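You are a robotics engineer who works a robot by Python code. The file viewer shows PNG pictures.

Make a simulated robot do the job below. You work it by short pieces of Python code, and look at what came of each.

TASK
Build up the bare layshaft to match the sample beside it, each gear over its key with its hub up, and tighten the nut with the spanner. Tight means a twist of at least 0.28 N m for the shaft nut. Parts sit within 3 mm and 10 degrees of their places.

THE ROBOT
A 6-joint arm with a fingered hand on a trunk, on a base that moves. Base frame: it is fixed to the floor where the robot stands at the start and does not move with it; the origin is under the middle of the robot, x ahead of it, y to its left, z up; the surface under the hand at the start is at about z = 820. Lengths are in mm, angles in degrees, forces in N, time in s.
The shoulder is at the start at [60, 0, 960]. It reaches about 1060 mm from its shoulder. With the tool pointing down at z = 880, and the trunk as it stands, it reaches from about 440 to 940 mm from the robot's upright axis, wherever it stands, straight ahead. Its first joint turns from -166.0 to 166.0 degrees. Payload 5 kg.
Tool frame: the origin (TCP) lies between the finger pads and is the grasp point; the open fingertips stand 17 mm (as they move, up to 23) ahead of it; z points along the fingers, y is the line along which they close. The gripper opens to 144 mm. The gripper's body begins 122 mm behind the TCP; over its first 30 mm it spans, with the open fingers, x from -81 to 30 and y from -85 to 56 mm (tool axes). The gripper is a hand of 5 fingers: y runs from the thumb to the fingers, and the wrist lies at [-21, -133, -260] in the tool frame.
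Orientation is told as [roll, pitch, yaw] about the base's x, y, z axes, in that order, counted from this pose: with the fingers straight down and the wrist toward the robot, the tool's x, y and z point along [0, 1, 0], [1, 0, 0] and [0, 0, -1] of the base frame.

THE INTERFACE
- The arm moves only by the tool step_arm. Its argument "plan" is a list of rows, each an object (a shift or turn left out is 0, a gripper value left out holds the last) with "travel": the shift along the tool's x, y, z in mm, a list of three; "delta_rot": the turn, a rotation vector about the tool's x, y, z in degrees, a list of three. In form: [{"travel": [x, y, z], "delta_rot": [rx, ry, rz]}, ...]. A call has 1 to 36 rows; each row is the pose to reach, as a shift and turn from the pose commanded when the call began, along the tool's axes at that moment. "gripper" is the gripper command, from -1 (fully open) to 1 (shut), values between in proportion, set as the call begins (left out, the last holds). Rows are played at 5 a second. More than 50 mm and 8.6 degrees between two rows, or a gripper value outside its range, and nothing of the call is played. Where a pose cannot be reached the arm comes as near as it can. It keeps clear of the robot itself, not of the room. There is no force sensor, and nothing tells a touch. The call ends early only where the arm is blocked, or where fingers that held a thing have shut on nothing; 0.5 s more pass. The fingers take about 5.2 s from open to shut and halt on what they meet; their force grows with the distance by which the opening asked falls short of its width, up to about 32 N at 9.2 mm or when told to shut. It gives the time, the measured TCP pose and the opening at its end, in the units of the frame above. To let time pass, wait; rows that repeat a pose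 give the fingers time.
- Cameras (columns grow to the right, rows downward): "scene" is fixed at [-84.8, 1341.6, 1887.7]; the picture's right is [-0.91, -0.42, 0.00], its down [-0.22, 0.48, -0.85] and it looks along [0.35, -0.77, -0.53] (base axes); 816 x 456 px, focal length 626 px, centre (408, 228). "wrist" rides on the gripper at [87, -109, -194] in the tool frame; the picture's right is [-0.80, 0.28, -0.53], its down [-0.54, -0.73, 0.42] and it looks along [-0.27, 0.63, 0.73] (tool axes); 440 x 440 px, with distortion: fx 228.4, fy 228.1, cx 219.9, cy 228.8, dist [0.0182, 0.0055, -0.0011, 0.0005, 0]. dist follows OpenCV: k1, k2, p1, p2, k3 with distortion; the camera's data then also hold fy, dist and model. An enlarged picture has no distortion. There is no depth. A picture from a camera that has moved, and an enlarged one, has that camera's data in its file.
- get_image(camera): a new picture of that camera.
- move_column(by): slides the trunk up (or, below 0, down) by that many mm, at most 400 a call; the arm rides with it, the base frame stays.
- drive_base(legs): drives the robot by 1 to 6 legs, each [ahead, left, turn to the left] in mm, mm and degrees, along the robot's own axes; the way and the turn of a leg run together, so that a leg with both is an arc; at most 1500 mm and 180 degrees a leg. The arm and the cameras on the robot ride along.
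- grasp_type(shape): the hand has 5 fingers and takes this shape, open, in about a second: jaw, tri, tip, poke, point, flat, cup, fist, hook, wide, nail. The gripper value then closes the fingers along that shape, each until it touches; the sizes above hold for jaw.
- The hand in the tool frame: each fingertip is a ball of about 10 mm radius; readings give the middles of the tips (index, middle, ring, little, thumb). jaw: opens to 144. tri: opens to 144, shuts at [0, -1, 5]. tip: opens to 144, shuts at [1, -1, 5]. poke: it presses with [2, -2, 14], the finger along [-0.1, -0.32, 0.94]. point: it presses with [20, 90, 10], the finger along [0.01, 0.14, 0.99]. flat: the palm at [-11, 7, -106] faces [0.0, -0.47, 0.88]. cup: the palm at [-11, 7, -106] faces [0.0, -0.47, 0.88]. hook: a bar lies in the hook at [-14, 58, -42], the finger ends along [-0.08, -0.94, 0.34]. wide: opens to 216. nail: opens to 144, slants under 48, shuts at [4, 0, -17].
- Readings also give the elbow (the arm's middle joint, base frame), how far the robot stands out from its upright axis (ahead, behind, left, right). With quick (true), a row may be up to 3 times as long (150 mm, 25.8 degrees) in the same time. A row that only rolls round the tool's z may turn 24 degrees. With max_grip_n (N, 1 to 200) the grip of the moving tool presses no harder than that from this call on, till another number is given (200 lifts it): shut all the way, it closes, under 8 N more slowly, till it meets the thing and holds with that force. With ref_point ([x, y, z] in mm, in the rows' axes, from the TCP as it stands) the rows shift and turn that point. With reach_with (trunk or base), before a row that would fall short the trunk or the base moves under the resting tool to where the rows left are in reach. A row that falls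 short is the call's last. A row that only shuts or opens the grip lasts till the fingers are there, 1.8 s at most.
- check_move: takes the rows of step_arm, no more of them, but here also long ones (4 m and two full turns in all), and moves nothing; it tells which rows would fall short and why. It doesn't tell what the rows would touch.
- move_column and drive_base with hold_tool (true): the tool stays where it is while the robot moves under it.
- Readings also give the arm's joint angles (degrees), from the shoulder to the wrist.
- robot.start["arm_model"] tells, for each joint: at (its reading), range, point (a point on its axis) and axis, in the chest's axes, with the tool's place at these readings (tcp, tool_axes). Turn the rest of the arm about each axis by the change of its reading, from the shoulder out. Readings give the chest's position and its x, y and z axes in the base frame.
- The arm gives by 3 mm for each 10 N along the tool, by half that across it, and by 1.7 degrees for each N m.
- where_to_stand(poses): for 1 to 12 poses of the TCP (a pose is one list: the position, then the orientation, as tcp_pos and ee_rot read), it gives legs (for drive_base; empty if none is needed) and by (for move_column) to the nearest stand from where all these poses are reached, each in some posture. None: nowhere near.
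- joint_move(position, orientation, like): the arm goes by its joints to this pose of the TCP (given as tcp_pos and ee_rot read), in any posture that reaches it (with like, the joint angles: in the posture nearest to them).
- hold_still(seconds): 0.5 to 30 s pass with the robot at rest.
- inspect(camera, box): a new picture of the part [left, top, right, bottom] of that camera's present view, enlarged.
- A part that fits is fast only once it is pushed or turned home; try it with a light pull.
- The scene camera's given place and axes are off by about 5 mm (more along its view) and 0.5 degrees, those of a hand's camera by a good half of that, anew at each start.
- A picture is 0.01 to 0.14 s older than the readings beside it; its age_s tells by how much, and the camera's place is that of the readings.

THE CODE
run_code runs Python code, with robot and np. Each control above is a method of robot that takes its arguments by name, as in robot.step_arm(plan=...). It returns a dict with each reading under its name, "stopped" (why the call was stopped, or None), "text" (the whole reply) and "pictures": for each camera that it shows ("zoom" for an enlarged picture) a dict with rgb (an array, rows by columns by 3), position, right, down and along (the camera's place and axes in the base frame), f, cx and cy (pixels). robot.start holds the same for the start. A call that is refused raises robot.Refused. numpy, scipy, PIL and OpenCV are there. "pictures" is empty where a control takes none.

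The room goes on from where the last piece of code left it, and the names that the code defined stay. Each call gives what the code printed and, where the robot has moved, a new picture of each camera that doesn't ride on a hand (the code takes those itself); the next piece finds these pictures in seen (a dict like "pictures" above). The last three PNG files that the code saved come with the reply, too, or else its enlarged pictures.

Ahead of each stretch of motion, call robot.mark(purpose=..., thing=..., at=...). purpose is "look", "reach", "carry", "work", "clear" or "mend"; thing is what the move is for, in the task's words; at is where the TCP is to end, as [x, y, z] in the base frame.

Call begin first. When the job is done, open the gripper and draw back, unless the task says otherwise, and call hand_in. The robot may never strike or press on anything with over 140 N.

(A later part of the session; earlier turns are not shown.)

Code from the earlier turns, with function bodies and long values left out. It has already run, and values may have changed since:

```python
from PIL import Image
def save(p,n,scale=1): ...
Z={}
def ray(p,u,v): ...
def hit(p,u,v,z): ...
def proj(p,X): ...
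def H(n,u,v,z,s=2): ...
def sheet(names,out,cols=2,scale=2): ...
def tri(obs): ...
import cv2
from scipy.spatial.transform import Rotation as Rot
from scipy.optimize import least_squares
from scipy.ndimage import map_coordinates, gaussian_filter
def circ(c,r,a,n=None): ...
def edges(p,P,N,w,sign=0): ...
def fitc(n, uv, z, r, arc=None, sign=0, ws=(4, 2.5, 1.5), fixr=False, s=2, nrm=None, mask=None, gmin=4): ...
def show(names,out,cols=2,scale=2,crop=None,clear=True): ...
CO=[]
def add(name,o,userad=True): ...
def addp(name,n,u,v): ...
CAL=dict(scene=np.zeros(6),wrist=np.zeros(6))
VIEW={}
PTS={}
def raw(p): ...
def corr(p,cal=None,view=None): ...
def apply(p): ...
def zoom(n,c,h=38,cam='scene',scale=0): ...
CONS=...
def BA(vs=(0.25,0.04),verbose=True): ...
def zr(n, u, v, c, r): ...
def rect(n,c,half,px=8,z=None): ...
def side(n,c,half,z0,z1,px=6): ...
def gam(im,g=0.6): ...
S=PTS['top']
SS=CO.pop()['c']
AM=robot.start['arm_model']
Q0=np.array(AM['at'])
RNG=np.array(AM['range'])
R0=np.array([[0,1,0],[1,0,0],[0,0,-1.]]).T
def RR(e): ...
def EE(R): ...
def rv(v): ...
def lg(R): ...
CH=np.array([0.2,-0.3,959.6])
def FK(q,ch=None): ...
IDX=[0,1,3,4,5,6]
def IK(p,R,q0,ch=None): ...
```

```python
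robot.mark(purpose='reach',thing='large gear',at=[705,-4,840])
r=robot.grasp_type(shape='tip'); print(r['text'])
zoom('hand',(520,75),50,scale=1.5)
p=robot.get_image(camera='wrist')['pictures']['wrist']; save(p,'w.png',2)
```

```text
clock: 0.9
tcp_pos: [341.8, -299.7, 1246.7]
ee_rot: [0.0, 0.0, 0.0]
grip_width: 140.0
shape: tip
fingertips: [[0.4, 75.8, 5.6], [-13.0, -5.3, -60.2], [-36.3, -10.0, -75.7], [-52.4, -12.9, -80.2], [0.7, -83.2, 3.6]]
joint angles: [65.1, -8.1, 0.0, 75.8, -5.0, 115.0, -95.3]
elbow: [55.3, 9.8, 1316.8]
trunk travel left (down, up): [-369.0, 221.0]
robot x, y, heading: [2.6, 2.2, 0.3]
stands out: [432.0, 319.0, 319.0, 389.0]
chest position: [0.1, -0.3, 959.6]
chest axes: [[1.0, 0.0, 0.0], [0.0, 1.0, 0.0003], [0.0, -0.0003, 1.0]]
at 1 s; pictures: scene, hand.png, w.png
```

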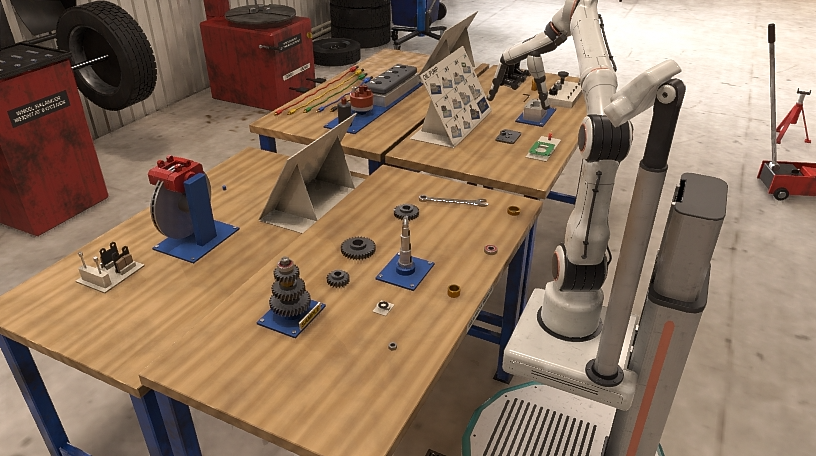

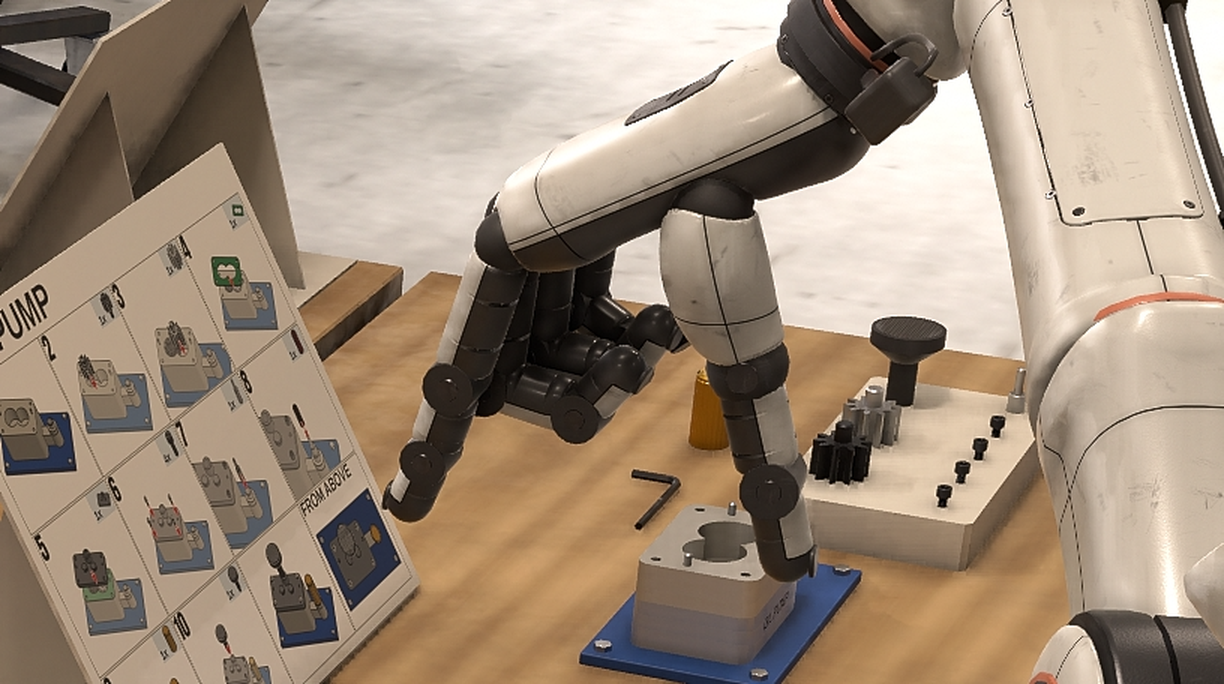

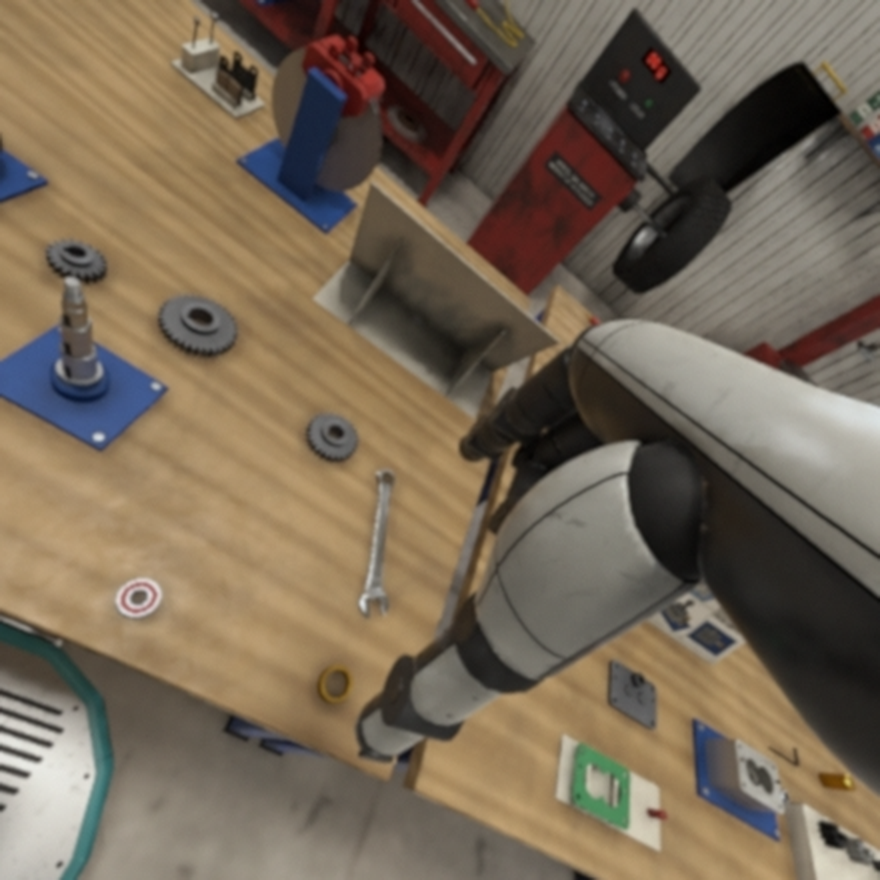

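```python
from scipy.spatial.transform import Slerp
from scipy.ndimage import gaussian_filter1d
CMD=[np.array([341.85,-299.65,1246.55]),RR([0,0,0.03])]; LAST=r; LOG=[]
def G(w): return float(np.clip(1-2*w/140.,-1,1))
def rows(poses):
    p0,R_=CMD; return [dict(travel=(R_.T@(p-p0)).tolist(),delta_rot=lg(R_.T@R).tolist()) for p,R in poses]
def rep(r):
    Rm=RR(r['ee_rot']);ft=np.array(r['fingertips'])
    print('t',r['clock'],'tcp',r['tcp_pos'],r['ee_rot'],'err',np.array(r['tcp_pos'])-CMD[0],lg(Rm@CMD[1].T),'w',r['grip_width'],'stopped',r['stopped'])
    print('  tips',ft[0],ft[4],'world',Rm@ft[0]+r['tcp_pos'],Rm@ft[4]+r['tcp_pos'],'q',r['joint angles'],'chest',r['chest position'])
def play(poses,grip=None,quiet=False,**kw):
    global LAST
    for i in range(0,len(poses),36):
        ch=poses[i:i+36]; pl=rows(ch)
        if grip is not None and i==0: kw2=dict(kw,gripper=grip)
        else: kw2=kw
        r=robot.step_arm(plan=pl,**kw2); CMD[:]=[ch[-1][0].copy(),ch[-1][1].copy()]; LAST=r; LOG.append((CMD[0].copy(),CMD[1].copy(),{k:v for k,v in r.items() if k!='pictures'}))
        if r['stopped']: print(r['text']); rep(r); raise RuntimeError('stopped')
    if not quiet: rep(r)
    return r
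def path(wps,v=40,w=7,blend=25,acc=14,vend=None):
    P=[CMD[0]]+[np.array(q[0],float) for q in wps]; Rs=[CMD[1]]+[(RR(q[1]) if np.ndim(q[1])==1 else q[1]) for q in wps]
    vs=[q[2] if len(q)>2 else v for q in wps]
    L=[max(np.linalg.norm(P[i+1]-P[i]),np.linalg.norm(lg(Rs[i].T@Rs[i+1]))*vs[i]/w,1e-3) for i in range(len(wps))]
    S=np.r_[0,np.cumsum(L)];n=600;s=np.linspace(0,S[-1],n);ds=s[1]
    X=np.stack([np.interp(s,S,[p[k] for p in P]) for k in range(3)],1)
    if len(wps)>1 and blend>0:
        sg=min(blend/2/ds,n/5);m=n-1
        Xp=np.vstack([2*X[0]-X[m:0:-1],X,2*X[-1]-X[-2:-m-2:-1]]);X=gaussian_filter1d(Xp,sg,axis=0,truncate=2.5)[m:m+n]
    sl=Slerp(S,Rot.from_matrix(Rs))
    V=np.array(vs,float)[np.clip(np.searchsorted(S,s,side='right')-1,0,len(L)-1)];V[0]=V[-1]=min(1.,min(vs))
    for i in range(1,n): V[i]=min(V[i],np.sqrt(V[i-1]**2+2*acc*ds))
    for i in range(n-2,-1,-1): V[i]=min(V[i],np.sqrt(V[i+1]**2+2*acc*0.6*ds))
    T=np.r_[0,np.cumsum(2*ds/(V[1:]+V[:-1]))];N=int(np.ceil(T[-1]))
    ss=np.clip(np.interp(np.arange(1,N+1)*T[-1]/N,T,s),0,S[-1])
    return [(np.array([np.interp(a,s,X[:,k]) for k in range(3)]),sl(a).as_matrix()) for a in ss]
def go(wps,grip=None,v=40,w=7,blend=25,acc=14,**kw): return play(path(wps,v,w,blend,acc),grip,**kw)
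def simq(poses):
    q=np.array(LAST['joint angles']);mm=999;mx=0
    for p,R in poses:
        q2,e,m=IK(p,R,q,np.array(LAST['chest position']));mm=min(mm,m);mx=max(mx,abs(q2-q).max());q=q2
        if e>1: print('ik fail',p)
    print('rows',len(poses),'end q',q.round(0),'margin',round(mm),'max step',round(mx,1))
def wcam():
    p=robot.get_image(camera='wrist')['pictures']['wrist'];return apply(p)
SC=robot.get_image(camera='scene')['pictures']['scene']; Z['SC']=apply(SC)
def wpix(p,X):
    X=np.asarray(X,float)-p['position'];z=X@p['along'];x=np.array([X@p['right'],X@p['down']])/z;r2=x@x
    return x*(1+.0182*r2+.0055*r2*r2)*228.3+[219.9,228.8],z
def wz(n,X,size=30,p=None):
    p=p or wcam();uv,z=wpix(p,X)
    if z<10 or uv.min()<8 or uv.max()>432: return None
    return zoom(n,uv,max(size*228/z,30),'wrist')
def sz(n,X,h=25): return zoom(n,proj(SC,X),h)
pp=path([([600,-90,1075],[22,0,-10])]);simq(pp)
play(pp,G(124))
WP=wcam();save(WP,'w.png',2)
```

```text
rows 13 end q [ 25.  -4.   0. 100.  16.  64. -38.] margin 47 max step 7.1
t 4.6 tcp [601.0, -90.7, 1075.3] [22.0, 0.0, -10.2] err [ 1.  -0.7  0.3] [ 0.  -0.  -0.2] w 126.5 stopped None
  tips [ 0.3 74.   6.2] [  0.2 -74.6   4.5] world [ 674.29 -101.24 1069.66] [ 527.91  -75.65 1071.2 ] q [25.2, -3.6, 0.0, 99.9, 16.0, 63.6, -37.4] chest [0.7, 0.0, 959.6]
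at 5 s; pictures: scene, w.png
```

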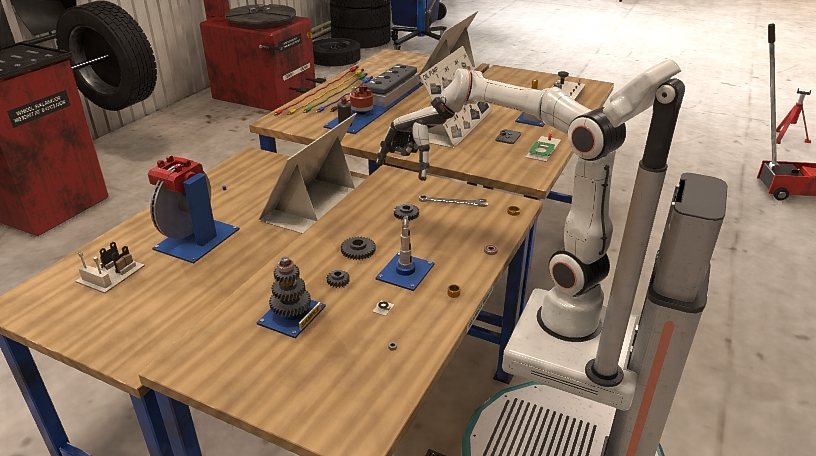

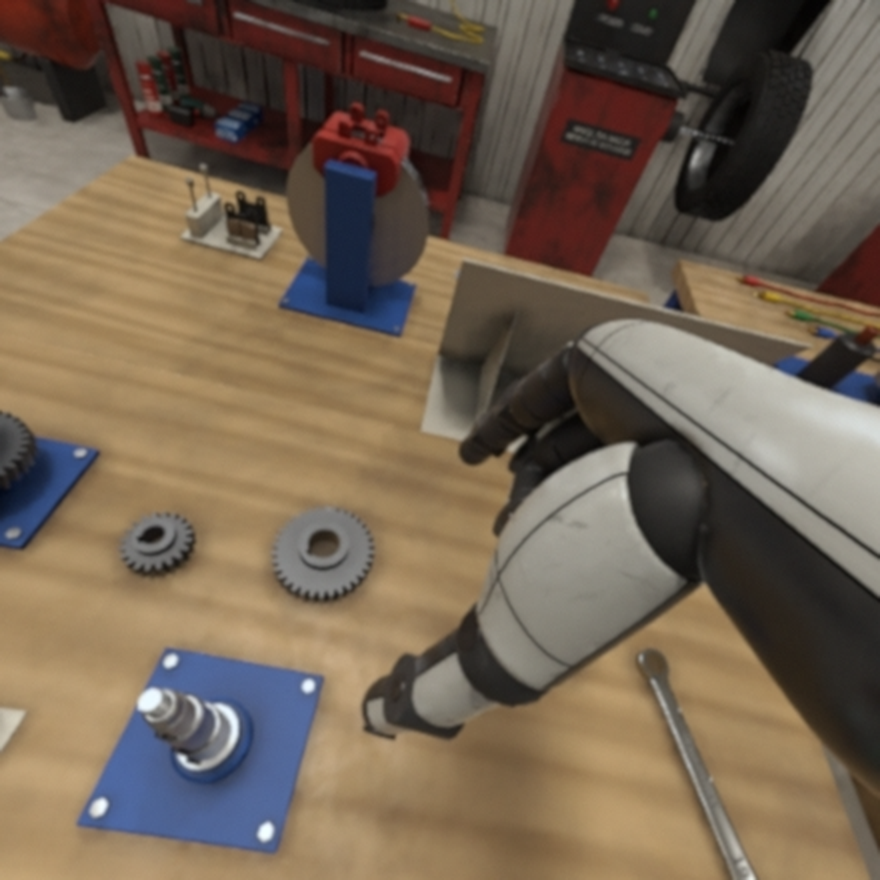

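```python
RAD=dict(big=16.2,mid=13.2,small=10.2,top=5.1,collar=21,brg=8.7,sp1=16.3,sp2=13.3,washer=6.5,nut=6.3,b1=4.9,b2=4.9,b3=4.9,b4=4.9)
SGN=dict(big=1,mid=1,small=1,top=-1,collar=-1,brg=1,sp1=1,sp2=1,washer=-1,nut=1,b1=-1,b2=-1,b3=-1,b4=-1)
def coarse(n,c,r,sign,rng=5,step=0.35,arc=None):
    p=Z[n];g=gaussian_filter(p['rgb'].astype(float).mean(-1),1.2)
    a0=np.arctan2(*(p['position']-c)[[1,0]]);arc=arc or (-180,180)
    arcs=arc if isinstance(arc,list) else [arc]
    a=a0+np.radians(np.concatenate([np.arange(lo,hi,6.) for lo,hi in arcs]))
    d=np.arange(-rng,rng+.01,step);D=np.stack(np.meshgrid(d,d,[0]),-1).reshape(-1,1,3)
    def samp(rr):
        uv=proj(p,circ(c,rr,a)[None]+D);return map_coordinates(g,[uv[...,1]-.5,uv[...,0]-.5],order=1,mode='nearest')
    e=samp(r+.5)-samp(r-.5); e=np.clip(sign*e if sign else abs(e),-10,20)
    return c+D[e.sum(1).argmax(),0]
def survey(tag,names,rng=5,out='s1.png'):
    WP=wcam();ns=[]
    for k in names:
        n=tag+k
        if wz(n,PTS[k],RAD[k]*1.5+8,WP) is None: continue
        c=coarse(n,PTS[k],RAD[k],SGN[k],rng)
        o=fitc(n,c,0,RAD[k],sign=SGN[k],ws=(3,2.5) if k[0]=='b' and len(k)==2 else (3,2,1.5))
        if len(k)==2: o['manual']=True
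        add(k,o);ns.append(n)
    show(ns,out,4,0.9)
survey('v1',['big','small','top','collar','b1','b2','b3','b4'])
```

```text
big v1big [705.    -3.88 846.77] r 16.37 med 0.08 inl 0.93
small v1small [681.77 154.33 844.65] r 10.33 med 0.05 inl 0.88
top v1top [ 529.05   35.36 1003.04] r 5.05 med 0.16 inl 0.98
collar v1collar [529.06  35.46 858.  ] r 20.89 med 0.16 inl 0.69
b1 v1b1 [579.43  93.71 830.43] r 4.92 med 0.59 inl 0.41
b2 v1b2 [480.89  95.7  830.43] r 4.89 med 0.68 inl 0.39
b3 v1b3 [478.62 -23.   830.43] r 4.88 med 0.67 inl 0.41
b4 v1b4 [577.04 -25.02 830.43] r 4.91 med 0.54 inl 0.47
at 5 s; pictures: s1.png
```

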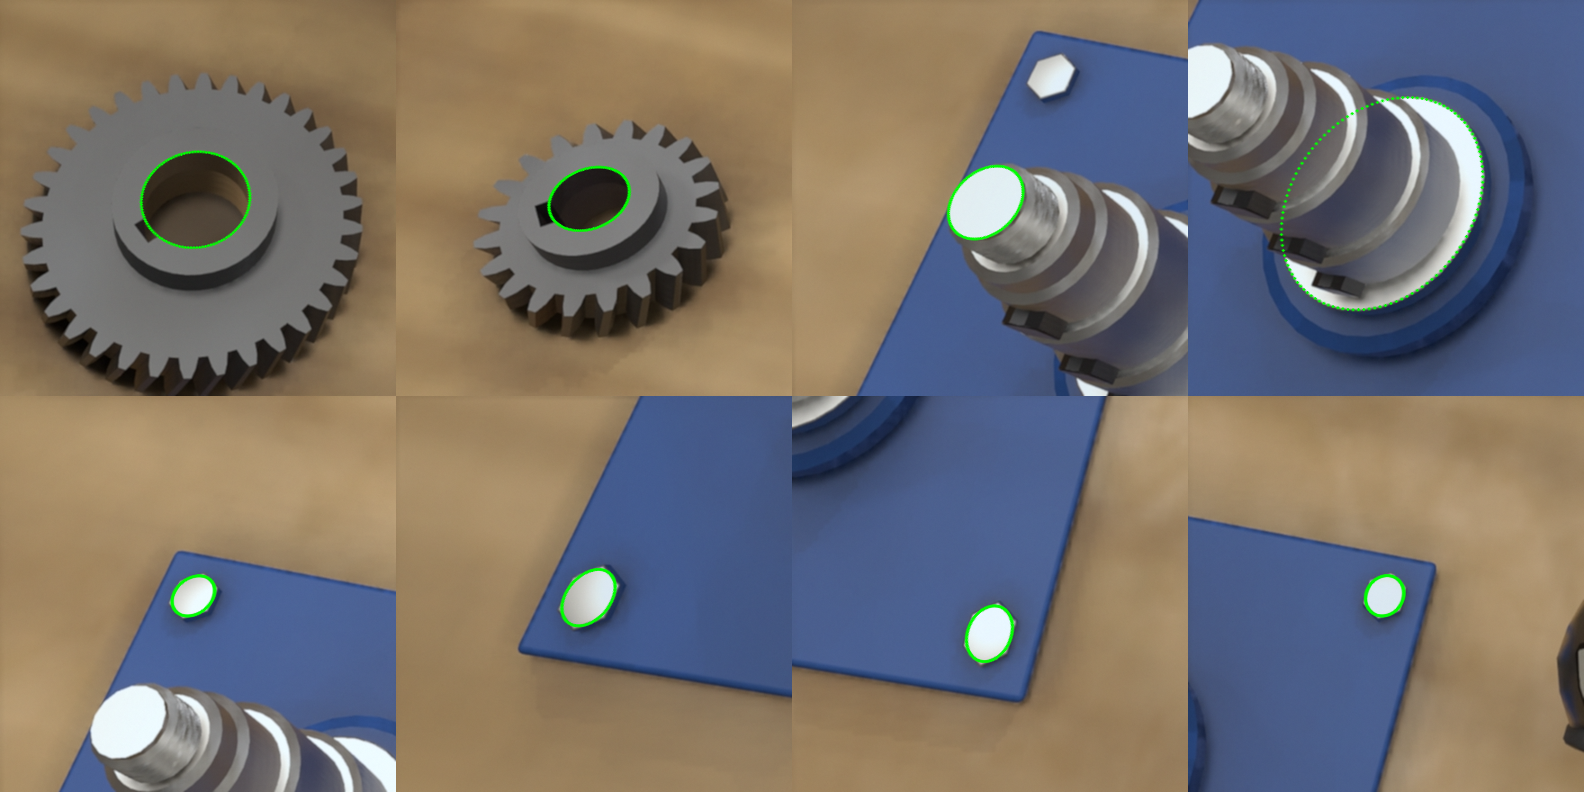

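```python
BA(vs=(0.3,0.06))
def ringprof(n,c,r,a,nrm=None):
    p=Z[n];uv=proj(p,circ(c,r,np.radians(a),nrm))
    return np.stack([map_coordinates(p['rgb'][...,k].astype(float),[uv[:,1]-.5,uv[:,0]-.5],order=1,mode='nearest') for k in range(3)],-1)
wz('v1bigw',PTS['big']-[0,0,12],65)
ims=[]
for n,k,dz in [('v1bigw','big',12),('w_mid','mid',10),('v1small','small',10)]:
    c=PTS[k]-[0,0,dz];im=np.ascontiguousarray(gam(rect(n,c,56,5),.8))
    R_={'big':52,'mid':42,'small':32}[k]
    cv2.circle(im,(280,280),R_*5,(0,255,0),1)
    for a in range(-40,41,10): cv2.line(im,(int(280+(R_-9)*5*np.cos(np.radians(a))),int(280-(R_-9)*5*np.sin(np.radians(a)))),(int(280+280*np.cos(np.radians(a))),int(280-280*np.sin(np.radians(a)))),(255,0,0),1)
    ims.append(im)
Image.fromarray(np.hstack(ims)).save('s1.png')
S=PTS['top'];Image.fromarray(gam(np.hstack([rect('v1collar',S,22,12,z=z) for z in (858,882,924)]+[rect('v1big',PTS['big'],22,12)]))).save('s2.png')
```

```text
cost 4.6 scene [ 2.17 -1.95  3.16 -0.67 -0.25 -0.37] [3.76 3.16 3.6  0.09 0.11 0.09] 
wrist [-0.31 -0.45  0.62 -0.11 -0.19  0.32] [1.65 1.96 3.59 0.07 0.08 0.11]
b1 [579.51  92.35 832.89] [3.03 1.94 3.41]
b2 [481.47  94.4  832.9 ] [2.98 1.97 3.41]
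b3 [479.08 -23.65 832.89] [3.02 1.94 3.41]
b4 [577.02 -25.74 832.89] [3.07 1.92 3.41]
big [704.4   -4.81 849.08] [3.17 1.9  3.48]
brg [ 342.76 -168.58  833.03] [3.05 2.13 3.43]
collar [529.32  34.49 860.24] [3.01 1.9  3.36]
mid [ 662.25 -254.48  847.33] [3.33 2.04 3.59]
nut [425.01 327.98 831.  ] [ 96.61 191.08 200.  ]
ring [ 649.26 -362.37  834.3 ] [3.47 2.25 3.74]
small [681.36 152.62 846.88] [3.07 1.94 3.42]
sp1 [ 347.44 -415.21  835.47] [3.23 2.51 3.65]
sp2 [367.58  69.45 842.  ] [ 86.64 242.53 200.  ]
top [ 529.29   34.52 1004.77] [3.   1.88 3.08]
washer [513.67 203.27 833.  ] [113.6  215.09 200.  ]
view [ 232.3 -214.6 1440.1] [-0.03  0.01  0.02  0.03  0.01  0.02]
view [ 495.1  -64.2 1288.1] [ 0.03 -0.   -0.03 -0.02  0.01 -0.03]
big res []
at 5 s; pictures: s1.png
```

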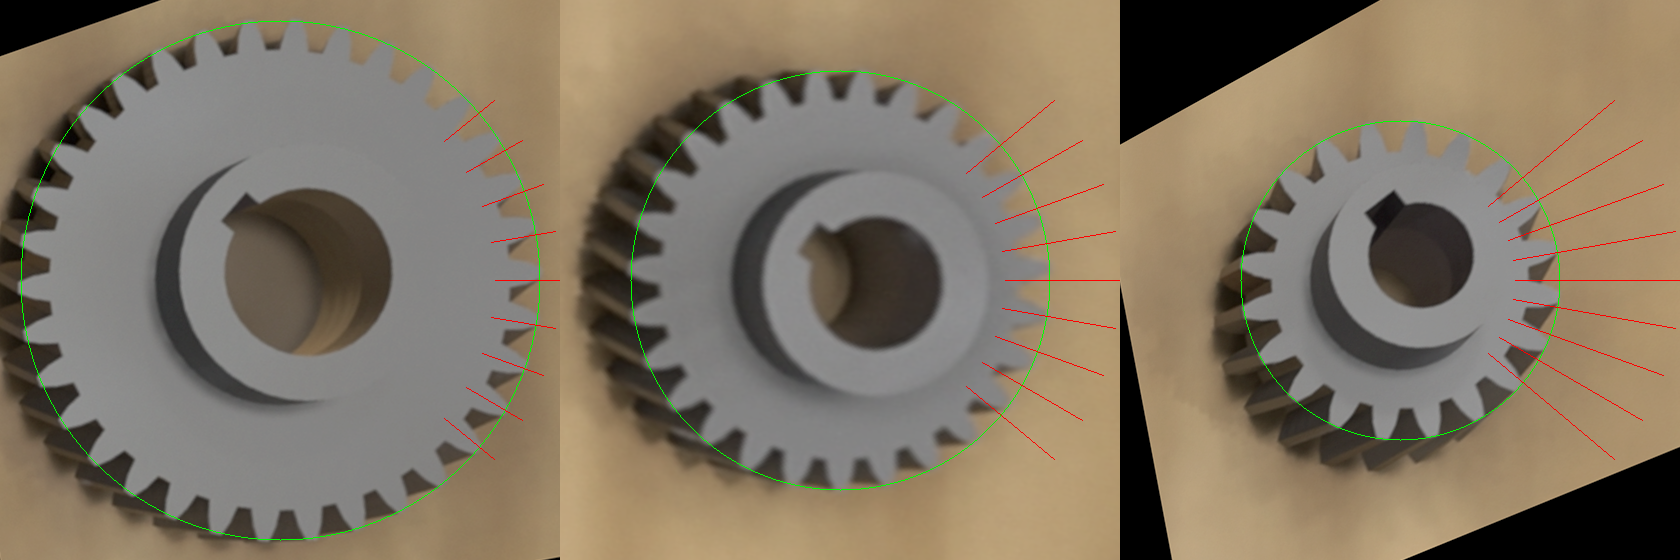

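```python
def tips(r=None):
    r=r or LAST;Rm=RR(r['ee_rot']);ft=np.array(r['fingertips']);return ft[[0,4]]@Rm.T+r['tcp_pos']
def ball(n,c,r=10):
    p=Z[n];d=c-p['position'];p.setdefault('draw',[]).append((np.vstack([proj(p,circ(c,r,np.radians(np.arange(0,360,8.)),d)),proj(p,c)[None]]),None))
T=tips();sz('h1',T.mean(0),22)
for t in T: ball('h1',t)
wz('wi',T[0],25);wz('wt',T[1],25);ball('wi',T[0]);ball('wt',T[1])
show(['h1'],'t1.png',1,2);show(['wi','wt'],'t2.png',2,1.5)
Image.open('s2.png').save('t3.png')
print('ok')
```

```text
ok
at 5 s; pictures: t1.png, t2.png
```

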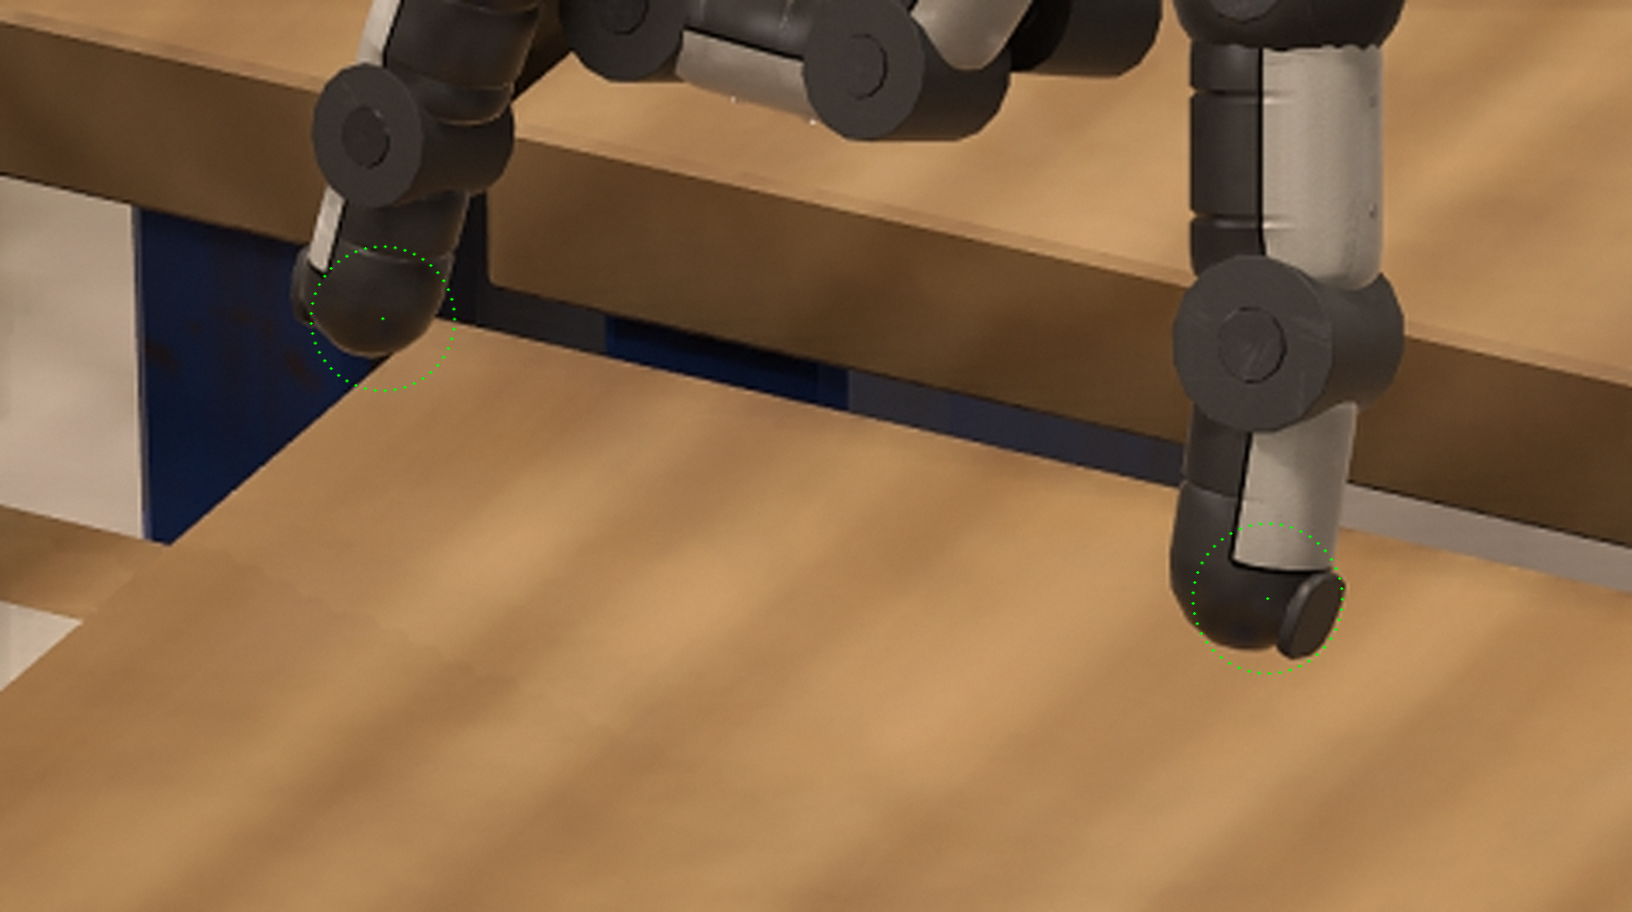

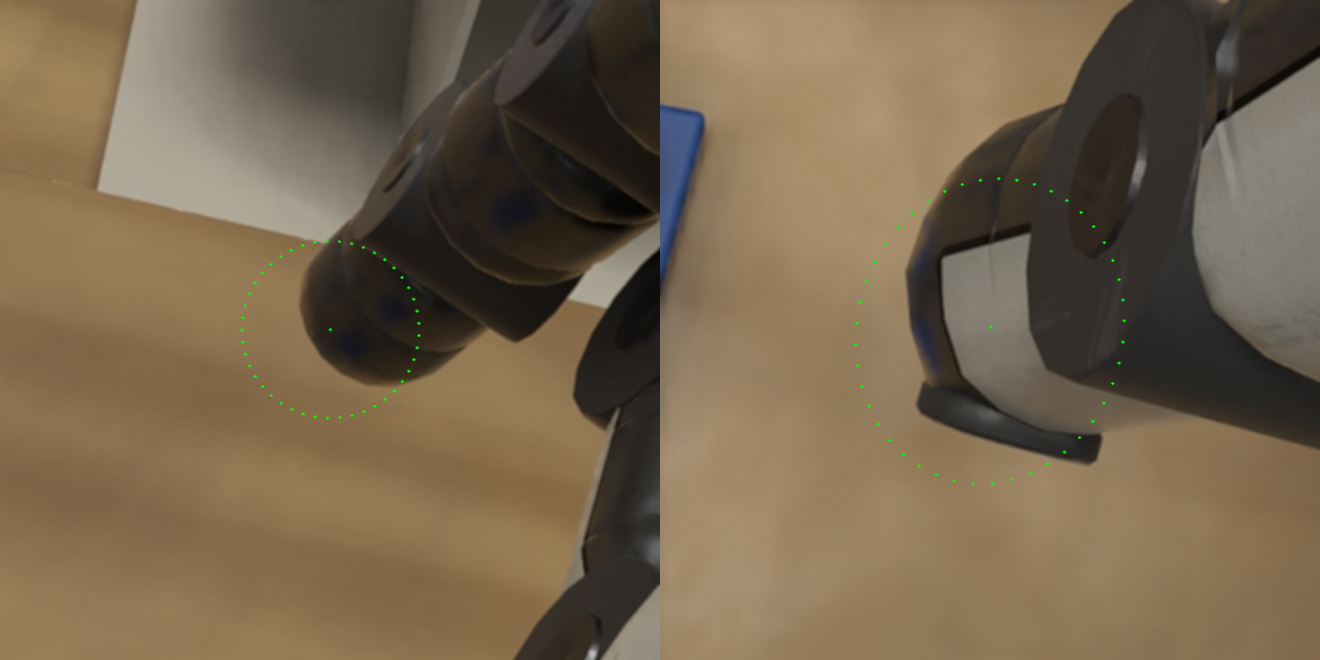

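```python
def fitball(n,uv,r,arc,s=2,D=None,ws=(4,3,2),fixr=True):
    # arc: picture angles (deg, 0 right, 90 down)
    p=Z[n];o,d=ray(p,uv[0]/s,uv[1]/s);c0=o+d*D
    e1=p['right']-d*(p['right']@d);e1/=np.linalg.norm(e1);e2=np.cross(d,e1)
    a=np.radians(np.arange(*arc,3.));x=np.array([0,0,r*1.])
    C=lambda y:c0+y[0]*e1+y[1]*e2
    M=lambda y:proj(p,C(y)+(r if fixr else y[2])*(np.outer(np.cos(a),e1)+np.outer(np.sin(a),e2)))
    for w in ws:
        P=M(x);N=P-proj(p,C(x));N/=np.linalg.norm(N,axis=1)[:,None];E,g=edges(p,P,N,w,0);ok=g>5
        x=least_squares(lambda y:((M(y)-E)*N).sum(1)[ok],x,loss='cauchy',f_scale=.2*w).x
    p.setdefault('draw',[]).append((M(x),None));print(n,proj(p,C(x))*2,x[2],ok.mean());return proj(p,C(x))*2
D=lambda n,t:np.linalg.norm(t-Z[n]['position'])
a=fitball('h1',(372,286),9.3,(-10,140),2,D('h1',T[0]),fixr=False);b=fitball('h1',(1249,572),10.4,(75,185),2,D('h1',T[1]))
c=fitball('wi',(383,301),9.3,(65,215),1.5,D('wi',T[0]),fixr=False)
X,e=tri([('h1',*a),('wi',*c)]);Rm=RR(LAST['ee_rot']);print(X-T[0],e,'tool',Rm.T@(X-T[0]),'cam',raw(Z['wi'])[1].T@(X-T[0]))
r1=dict(tcp_pos=[341.8,-299.7,1246.7],ee_rot=[0,0,0],fingertips=[[0.4,75.8,5.6]]*4+[[0.7,-83.2,3.6]]);T0=tips(r1)
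a0=fitball('hand',(408,497),9.3,(-10,140),1.5,D('hand',T0[0]));b0=fitball('hand',(786,554),10.4,(60,175),1.5,D('hand',T0[1]))
for n,uv,t in [('h1',a,T[0]),('h1',b,T[1]),('hand',a0,T0[0]),('hand',b0,T0[1])]: print(n,(uv/2-proj(Z[n],t))*D(n,t)/Z[n]['f'])
show(['h1','hand','wi'],'t1.png',2,1.1)
```

```text
h1 [369.01 278.65] 10.808725214740837 0.98
h1 [1249.7   572.48] 10.4 1.0
wi [513.5  402.16] 9.47933717885556 1.0
[ 4.54 -5.58  2.29] [0.56, 0.56] tool [-3.49  5.46 -3.88] cam [ 6.4  -3.71  1.52]
hand [547.38 665.93] 9.3 1.0
hand [1048.89  740.83] 10.4 1.0
h1 [-1.94 -5.63]
h1 [-2.42 -3.52]
hand [-2.75 -4.4 ]
hand [-3.29 -4.94]
at 5 s; pictures: t1.png
```

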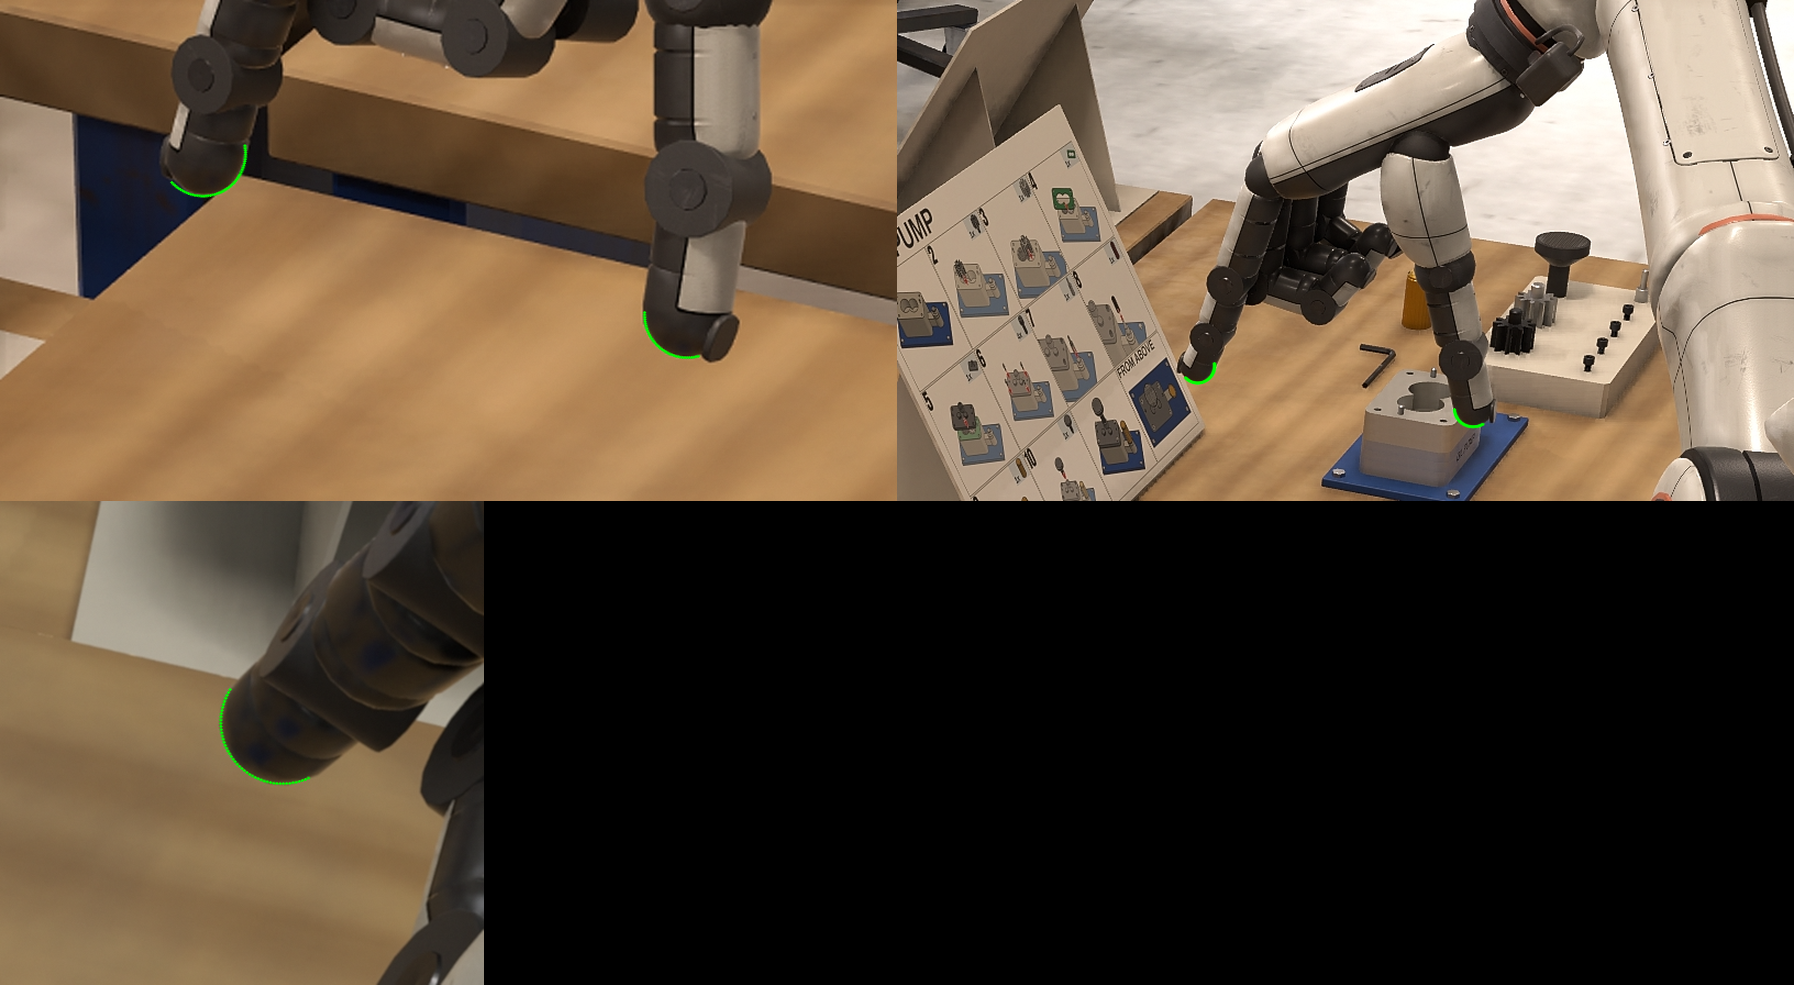

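```python
a=fitball('h1',(372,286),9.4,(-10,140),2,D('h1',T[0]))
KN={}
def known(nm,X,obs):
    KN[nm]=np.array(X);PTS[nm]=np.array(X)
    for n,uv in obs: addp(nm,n,*uv)
known('k1i',T[0],[('h1',a),('wi',c)]);known('k1t',T[1],[('h1',b)]);known('k0i',T0[0],[('hand',a0)]);known('k0t',T0[1],[('hand',b0)])
KS=0.5
CONS.append(lambda P:np.concatenate([(P[k]-KN[k])/KS for k in KN]))
BA(vs=(0.3,0.06))
print({k:PTS[k]-KN[k] for k in KN})
im=Image.open('s2.png');im.resize((1760,440)).save('t3.png')
```

```text
h1 [372.54 289.77] 9.4 1.0
cost 15.0 scene [ 6.12  2.44 -1.13 -0.67 -0.32 -0.32] [2.82 2.7  2.23 0.09 0.09 0.06] 
wrist [-5.63  2.6  -1.99 -0.   -0.27  0.35] [0.63 0.52 0.69 0.07 0.07 0.09]
b1 [574.86  97.77 832.09] [0.55 0.71 0.66]
b2 [476.84  99.72 832.1 ] [0.56 0.75 0.66]
b3 [474.57 -18.35 832.08] [0.49 0.69 0.66]
b4 [572.47 -20.32 832.09] [0.5  0.65 0.67]
big [699.72   0.73 848.49] [0.52 0.63 0.69]
brg [ 338.45 -163.45  831.7 ] [0.5  0.81 0.67]
collar [524.69  39.75 859.45] [0.48 0.66 0.64]
k0i [ 417.6  -299.39 1241.34] [0.41 0.48 0.42]
k0t [ 258.7  -299.12 1243.47] [0.42 0.49 0.45]
k1i [ 674.32 -101.75 1069.8 ] [0.39 0.49 0.41]
k1t [ 527.99  -75.36 1070.75] [0.37 0.47 0.41]
mid [ 657.73 -248.89  846.48] [0.62 0.68 0.81]
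nut [419.99 333.88 831.  ] [ 96.91 190.9  200.  ]
ring [ 644.76 -356.59  833.46] [0.85 0.92 1.1 ]
small [676.58 158.11 846.42] [0.59 0.72 0.68]
sp1 [ 343.28 -409.69  834.2 ] [0.68 0.98 0.93]
sp2 [362.66  75.92 842.  ] [ 86.95 242.32 200.  ]
top [ 524.62   39.69 1003.7 ] [0.46 0.64 0.51]
washer [508.61 209.34 833.  ] [113.92 214.91 200.  ]
view [ 232.3 -214.6 1440.1] [ 0.1   0.27  0.19  0.06 -0.04  0.03]
view [ 495.1  -64.2 1288.1] [-0.16 -0.11 -0.3  -0.03  0.06 -0.01]
big res []
{'k1i': array([ 0.03, -0.51,  0.13]), 'k1t': array([ 0.08,  0.29, -0.46]), 'k0i': array([ 0.  , -0.09,  0.24]), 'k0t': array([ 0.1 , -0.12,  0.37])}
at 5 s; pictures: t3.png
```

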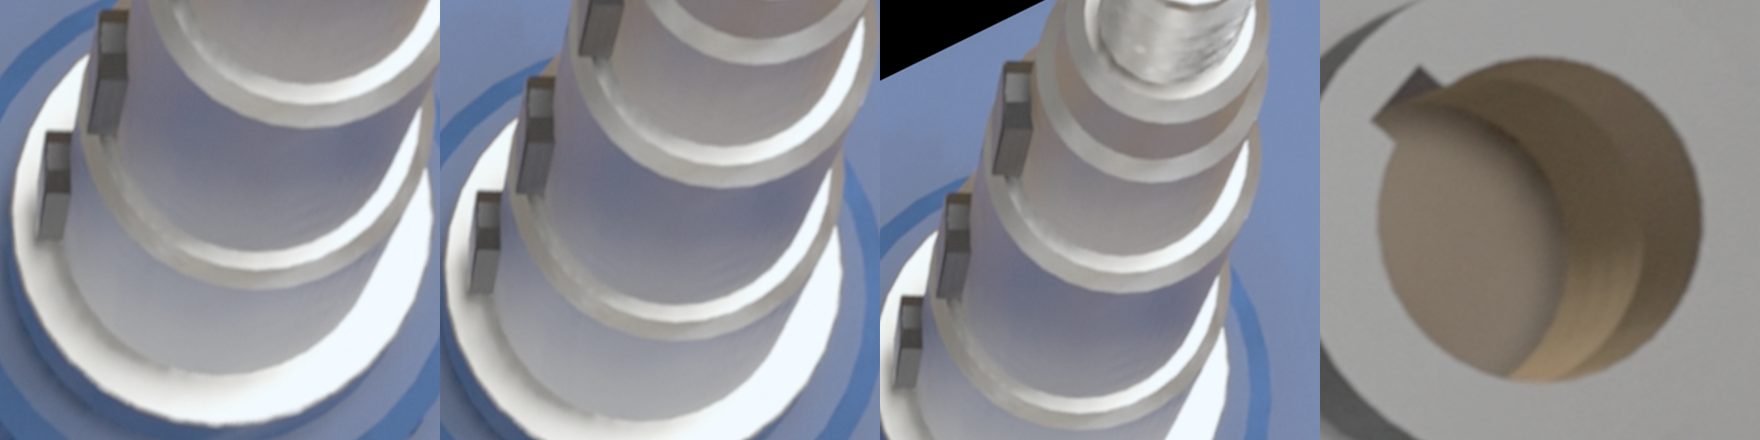

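```python
def pinch(r=None):
    ft=np.array((r or LAST)['fingertips']);return (ft[0]+ft[4])/2+[0,0.5,0]
Rg=RR([25,-0.6,-15.2]); tgt=np.r_[PTS['big'][:2],875]
pp=path([([690,-8,950],[25,-.6,-15]),(tgt-Rg@pinch(),Rg,25)]);simq(pp)
play(pp,G(116))
T=tips();sz('h2',T.mean(0)-[0,0,15],24)
survey('v2',['big','small'],out='t2.png')
for t in T: ball('h2',t)
wz('wi2',T[0],25);ball('wi2',T[0]);Z['W']=wcam()
show(['h2','wi2','W'],'t1.png',2,1.4)
```

```text
rows 11 end q [ 11.  13.   0. 110.  42.  26. -34.] margin 37 max step 6.2
t 7.3 tcp [700.5, -1.6, 879.4] [24.9, -0.5, -15.2] err [ 1.67  0.01 -0.34] [-0.07  0.12 -0.  ] w 120.2 stopped None
  tips [ 0.6 69.   5.7] [ -0.3 -70.9   3.6] world [767.9  -16.86 875.08] [632.44  18.18 875.39] q [10.9, 12.9, 0.0, 109.9, 41.4, 26.5, -33.5] chest [0.7, -0.0, 959.7]
big v2big [700.53  -0.73 848.49] r 16.39 med 0.12 inl 0.93
small v2small [677.56 157.28 846.42] r 10.37 med 0.09 inl 0.88
at 7 s; pictures: scene, t2.png, t1.png
```

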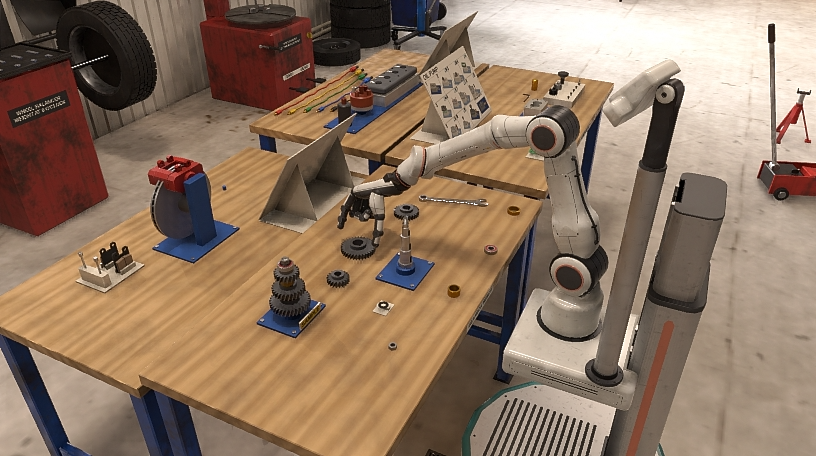

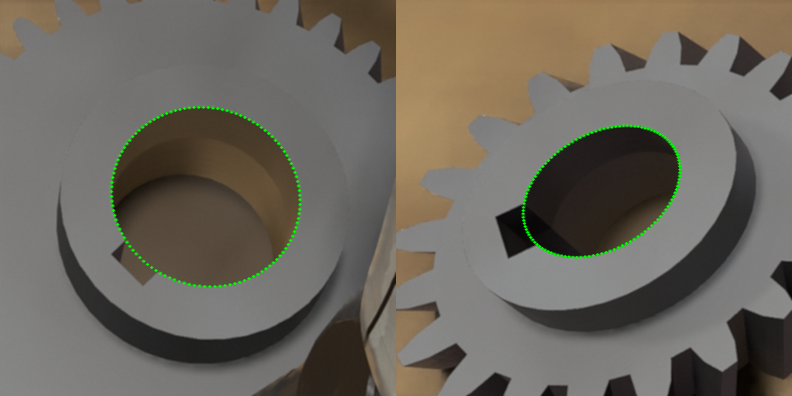

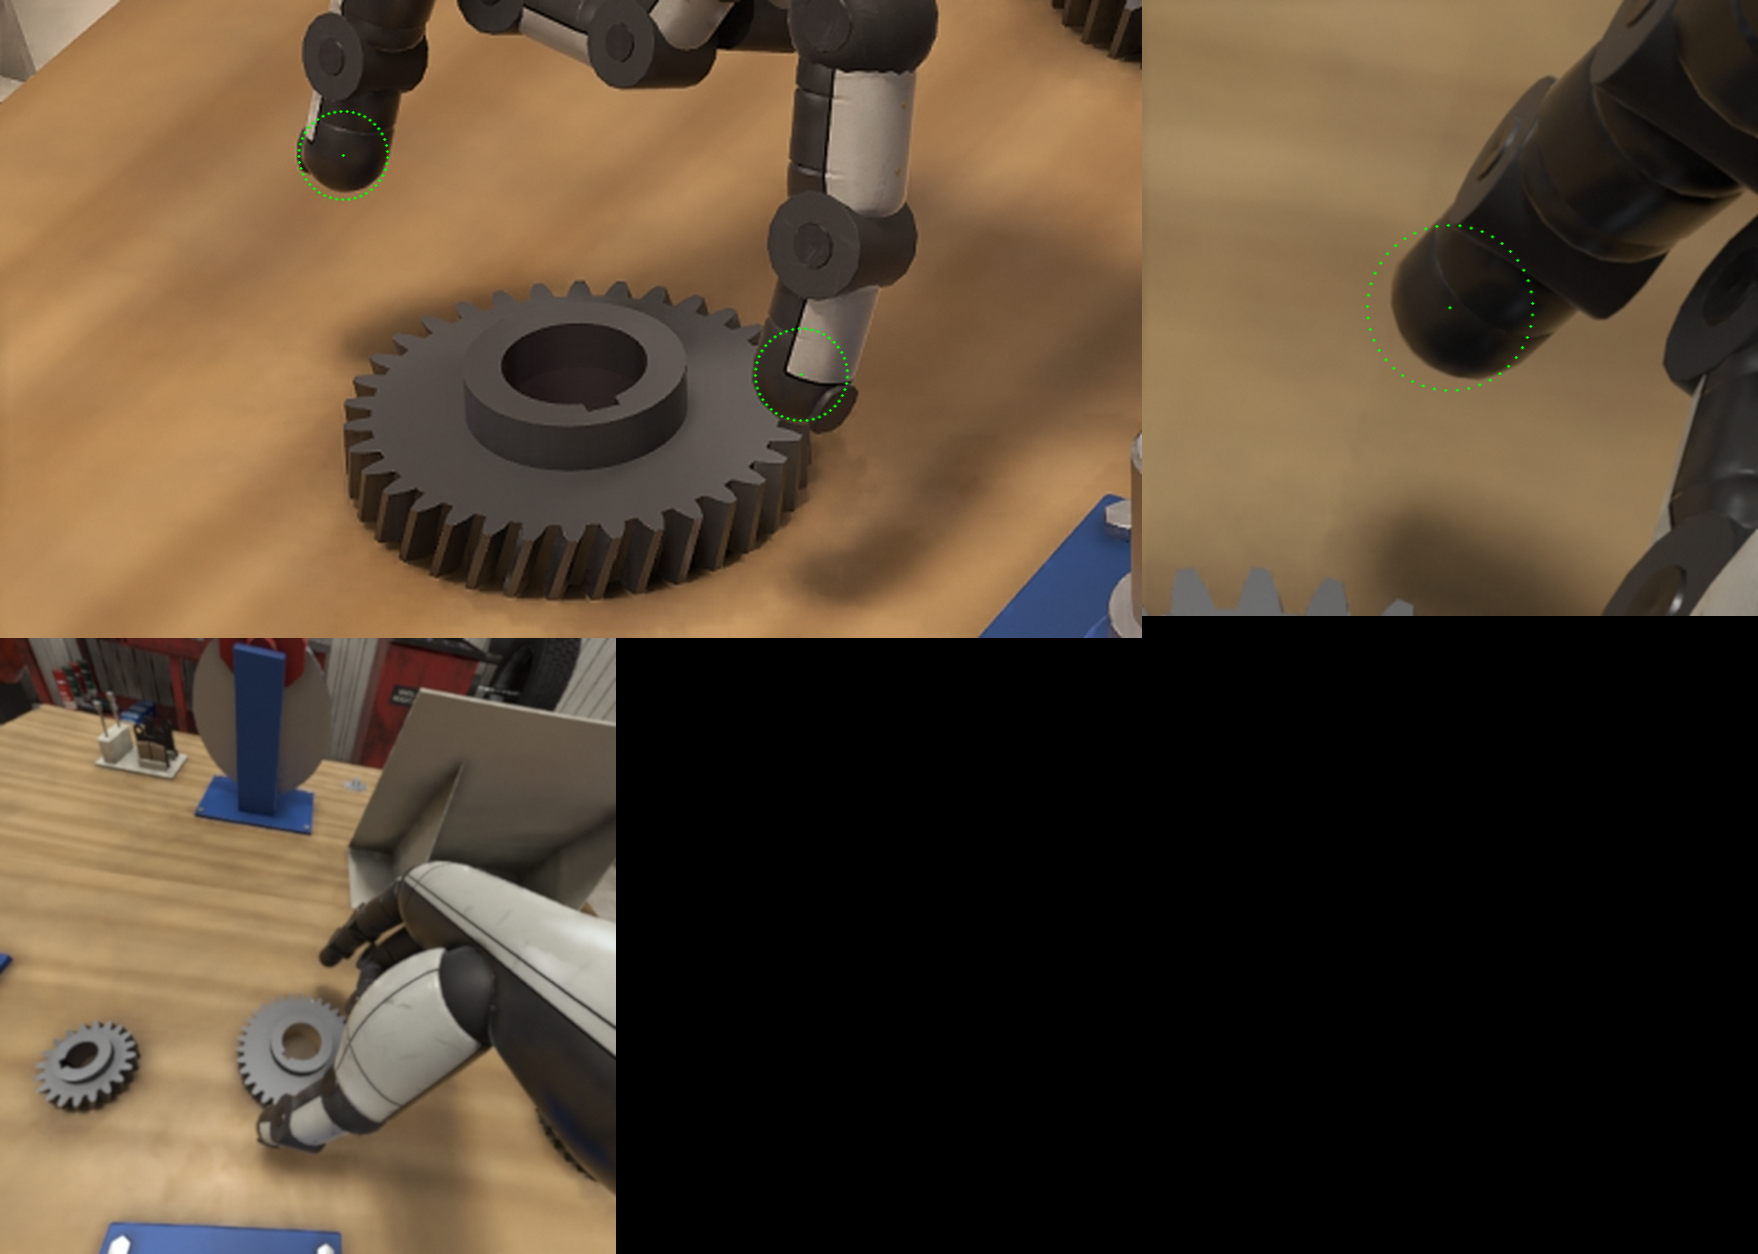

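```python
a=fitball('h2',(345,150),9.4,(-10,130),1.4,D('h2',T[0]));b=fitball('h2',(801,375),10.4,(100,185),1.4,D('h2',T[1]),ws=(3,2))
c=fitball('wi2',(1471-1142,298),9.4,(65,215),1.4,D('wi2',T[0]))
known('k2i',T[0],[('h2',a),('wi2',c)]);known('k2t',T[1],[('h2',b)]);KS=1.0
BA(vs=(0.4,0.08))
print({k:PTS[k]-KN[k] for k in KN})
wz('wt2',T[1],22);ball('wt2',PTS['k2t'],10.4);ball('wt',PTS['k1t'],10.4)
show(['h2','wi2','wt2','wt'],'t1.png',2,1.3)
```

```text
h2 [495.07 214.98] 9.4 1.0
h2 [1144.34  535.55] 10.4 1.0
wi2 [469.11 428.36] 9.4 1.0
cost 16.0 scene [ 4.41  2.69  0.16 -0.66 -0.26 -0.31] [2.79 2.73 1.96 0.09 0.08 0.06] 
wrist [-5.86  2.78 -1.32 -0.04 -0.27  0.35] [0.76 0.6  0.75 0.07 0.08 0.09]
b1 [575.2   97.23 831.91] [0.59 0.78 0.68]
b2 [477.25  99.26 831.91] [0.6  0.83 0.68]
b3 [474.88 -18.71 831.89] [0.55 0.8  0.68]
b4 [572.72 -20.77 831.91] [0.55 0.75 0.69]
big [699.88   0.12 848.32] [0.54 0.7  0.67]
brg [ 338.66 -163.62  831.68] [0.58 0.94 0.71]
collar [525.02  39.32 859.26] [0.54 0.76 0.67]
k0i [ 417.68 -299.37 1241.35] [0.65 0.94 0.67]
k0t [ 258.93 -299.1  1243.54] [0.67 0.95 0.7 ]
k1i [ 674.39 -102.16 1069.55] [0.51 0.66 0.56]
k1t [ 528.09  -75.27 1070.68] [0.57 0.87 0.63]
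k2i [767.6  -18.18 875.87] [0.58 0.7  0.66]
k2t [632.51  18.15 875.48] [0.63 0.82 0.72]
mid [ 657.69 -249.28  846.4 ] [0.65 0.8  0.77]
nut [420.48 333.6  831.  ] [ 96.72 191.08 200.  ]
ring [ 644.61 -356.89  833.44] [0.87 1.02 1.04]
small [676.92 157.48 846.2 ] [0.61 0.76 0.68]
sp1 [ 343.24 -409.64  834.31] [0.76 1.11 0.92]
sp2 [363.    75.75 842.  ] [ 86.71 242.53 200.  ]
top [ 524.95   39.27 1003.45] [0.54 0.74 0.6 ]
washer [508.94 209.05 833.  ] [113.71 215.12 200.  ]
view [ 232.3 -214.6 1440.1] [ 0.17  0.39  0.4   0.06 -0.06  0.  ]
view [ 495.1  -64.2 1288.1] [-0.11 -0.44 -0.12 -0.05  0.02 -0.05]
view [ 592.4   21.9 1092.1] [-0.1   0.36 -0.42  0.03  0.04  0.06]
big res []
{'k1i': array([ 0.1 , -0.91, -0.11]), 'k1t': array([ 0.18,  0.38, -0.52]), 'k0i': array([ 0.08, -0.07,  0.25]), 'k0t': array([ 0.33, -0.1 ,  0.44]), 'k2i': array([-0.29, -1.31,  0.79]), 'k2t': array([ 0.08, -0.03,  0.09])}
at 7 s; pictures: t1.png
```

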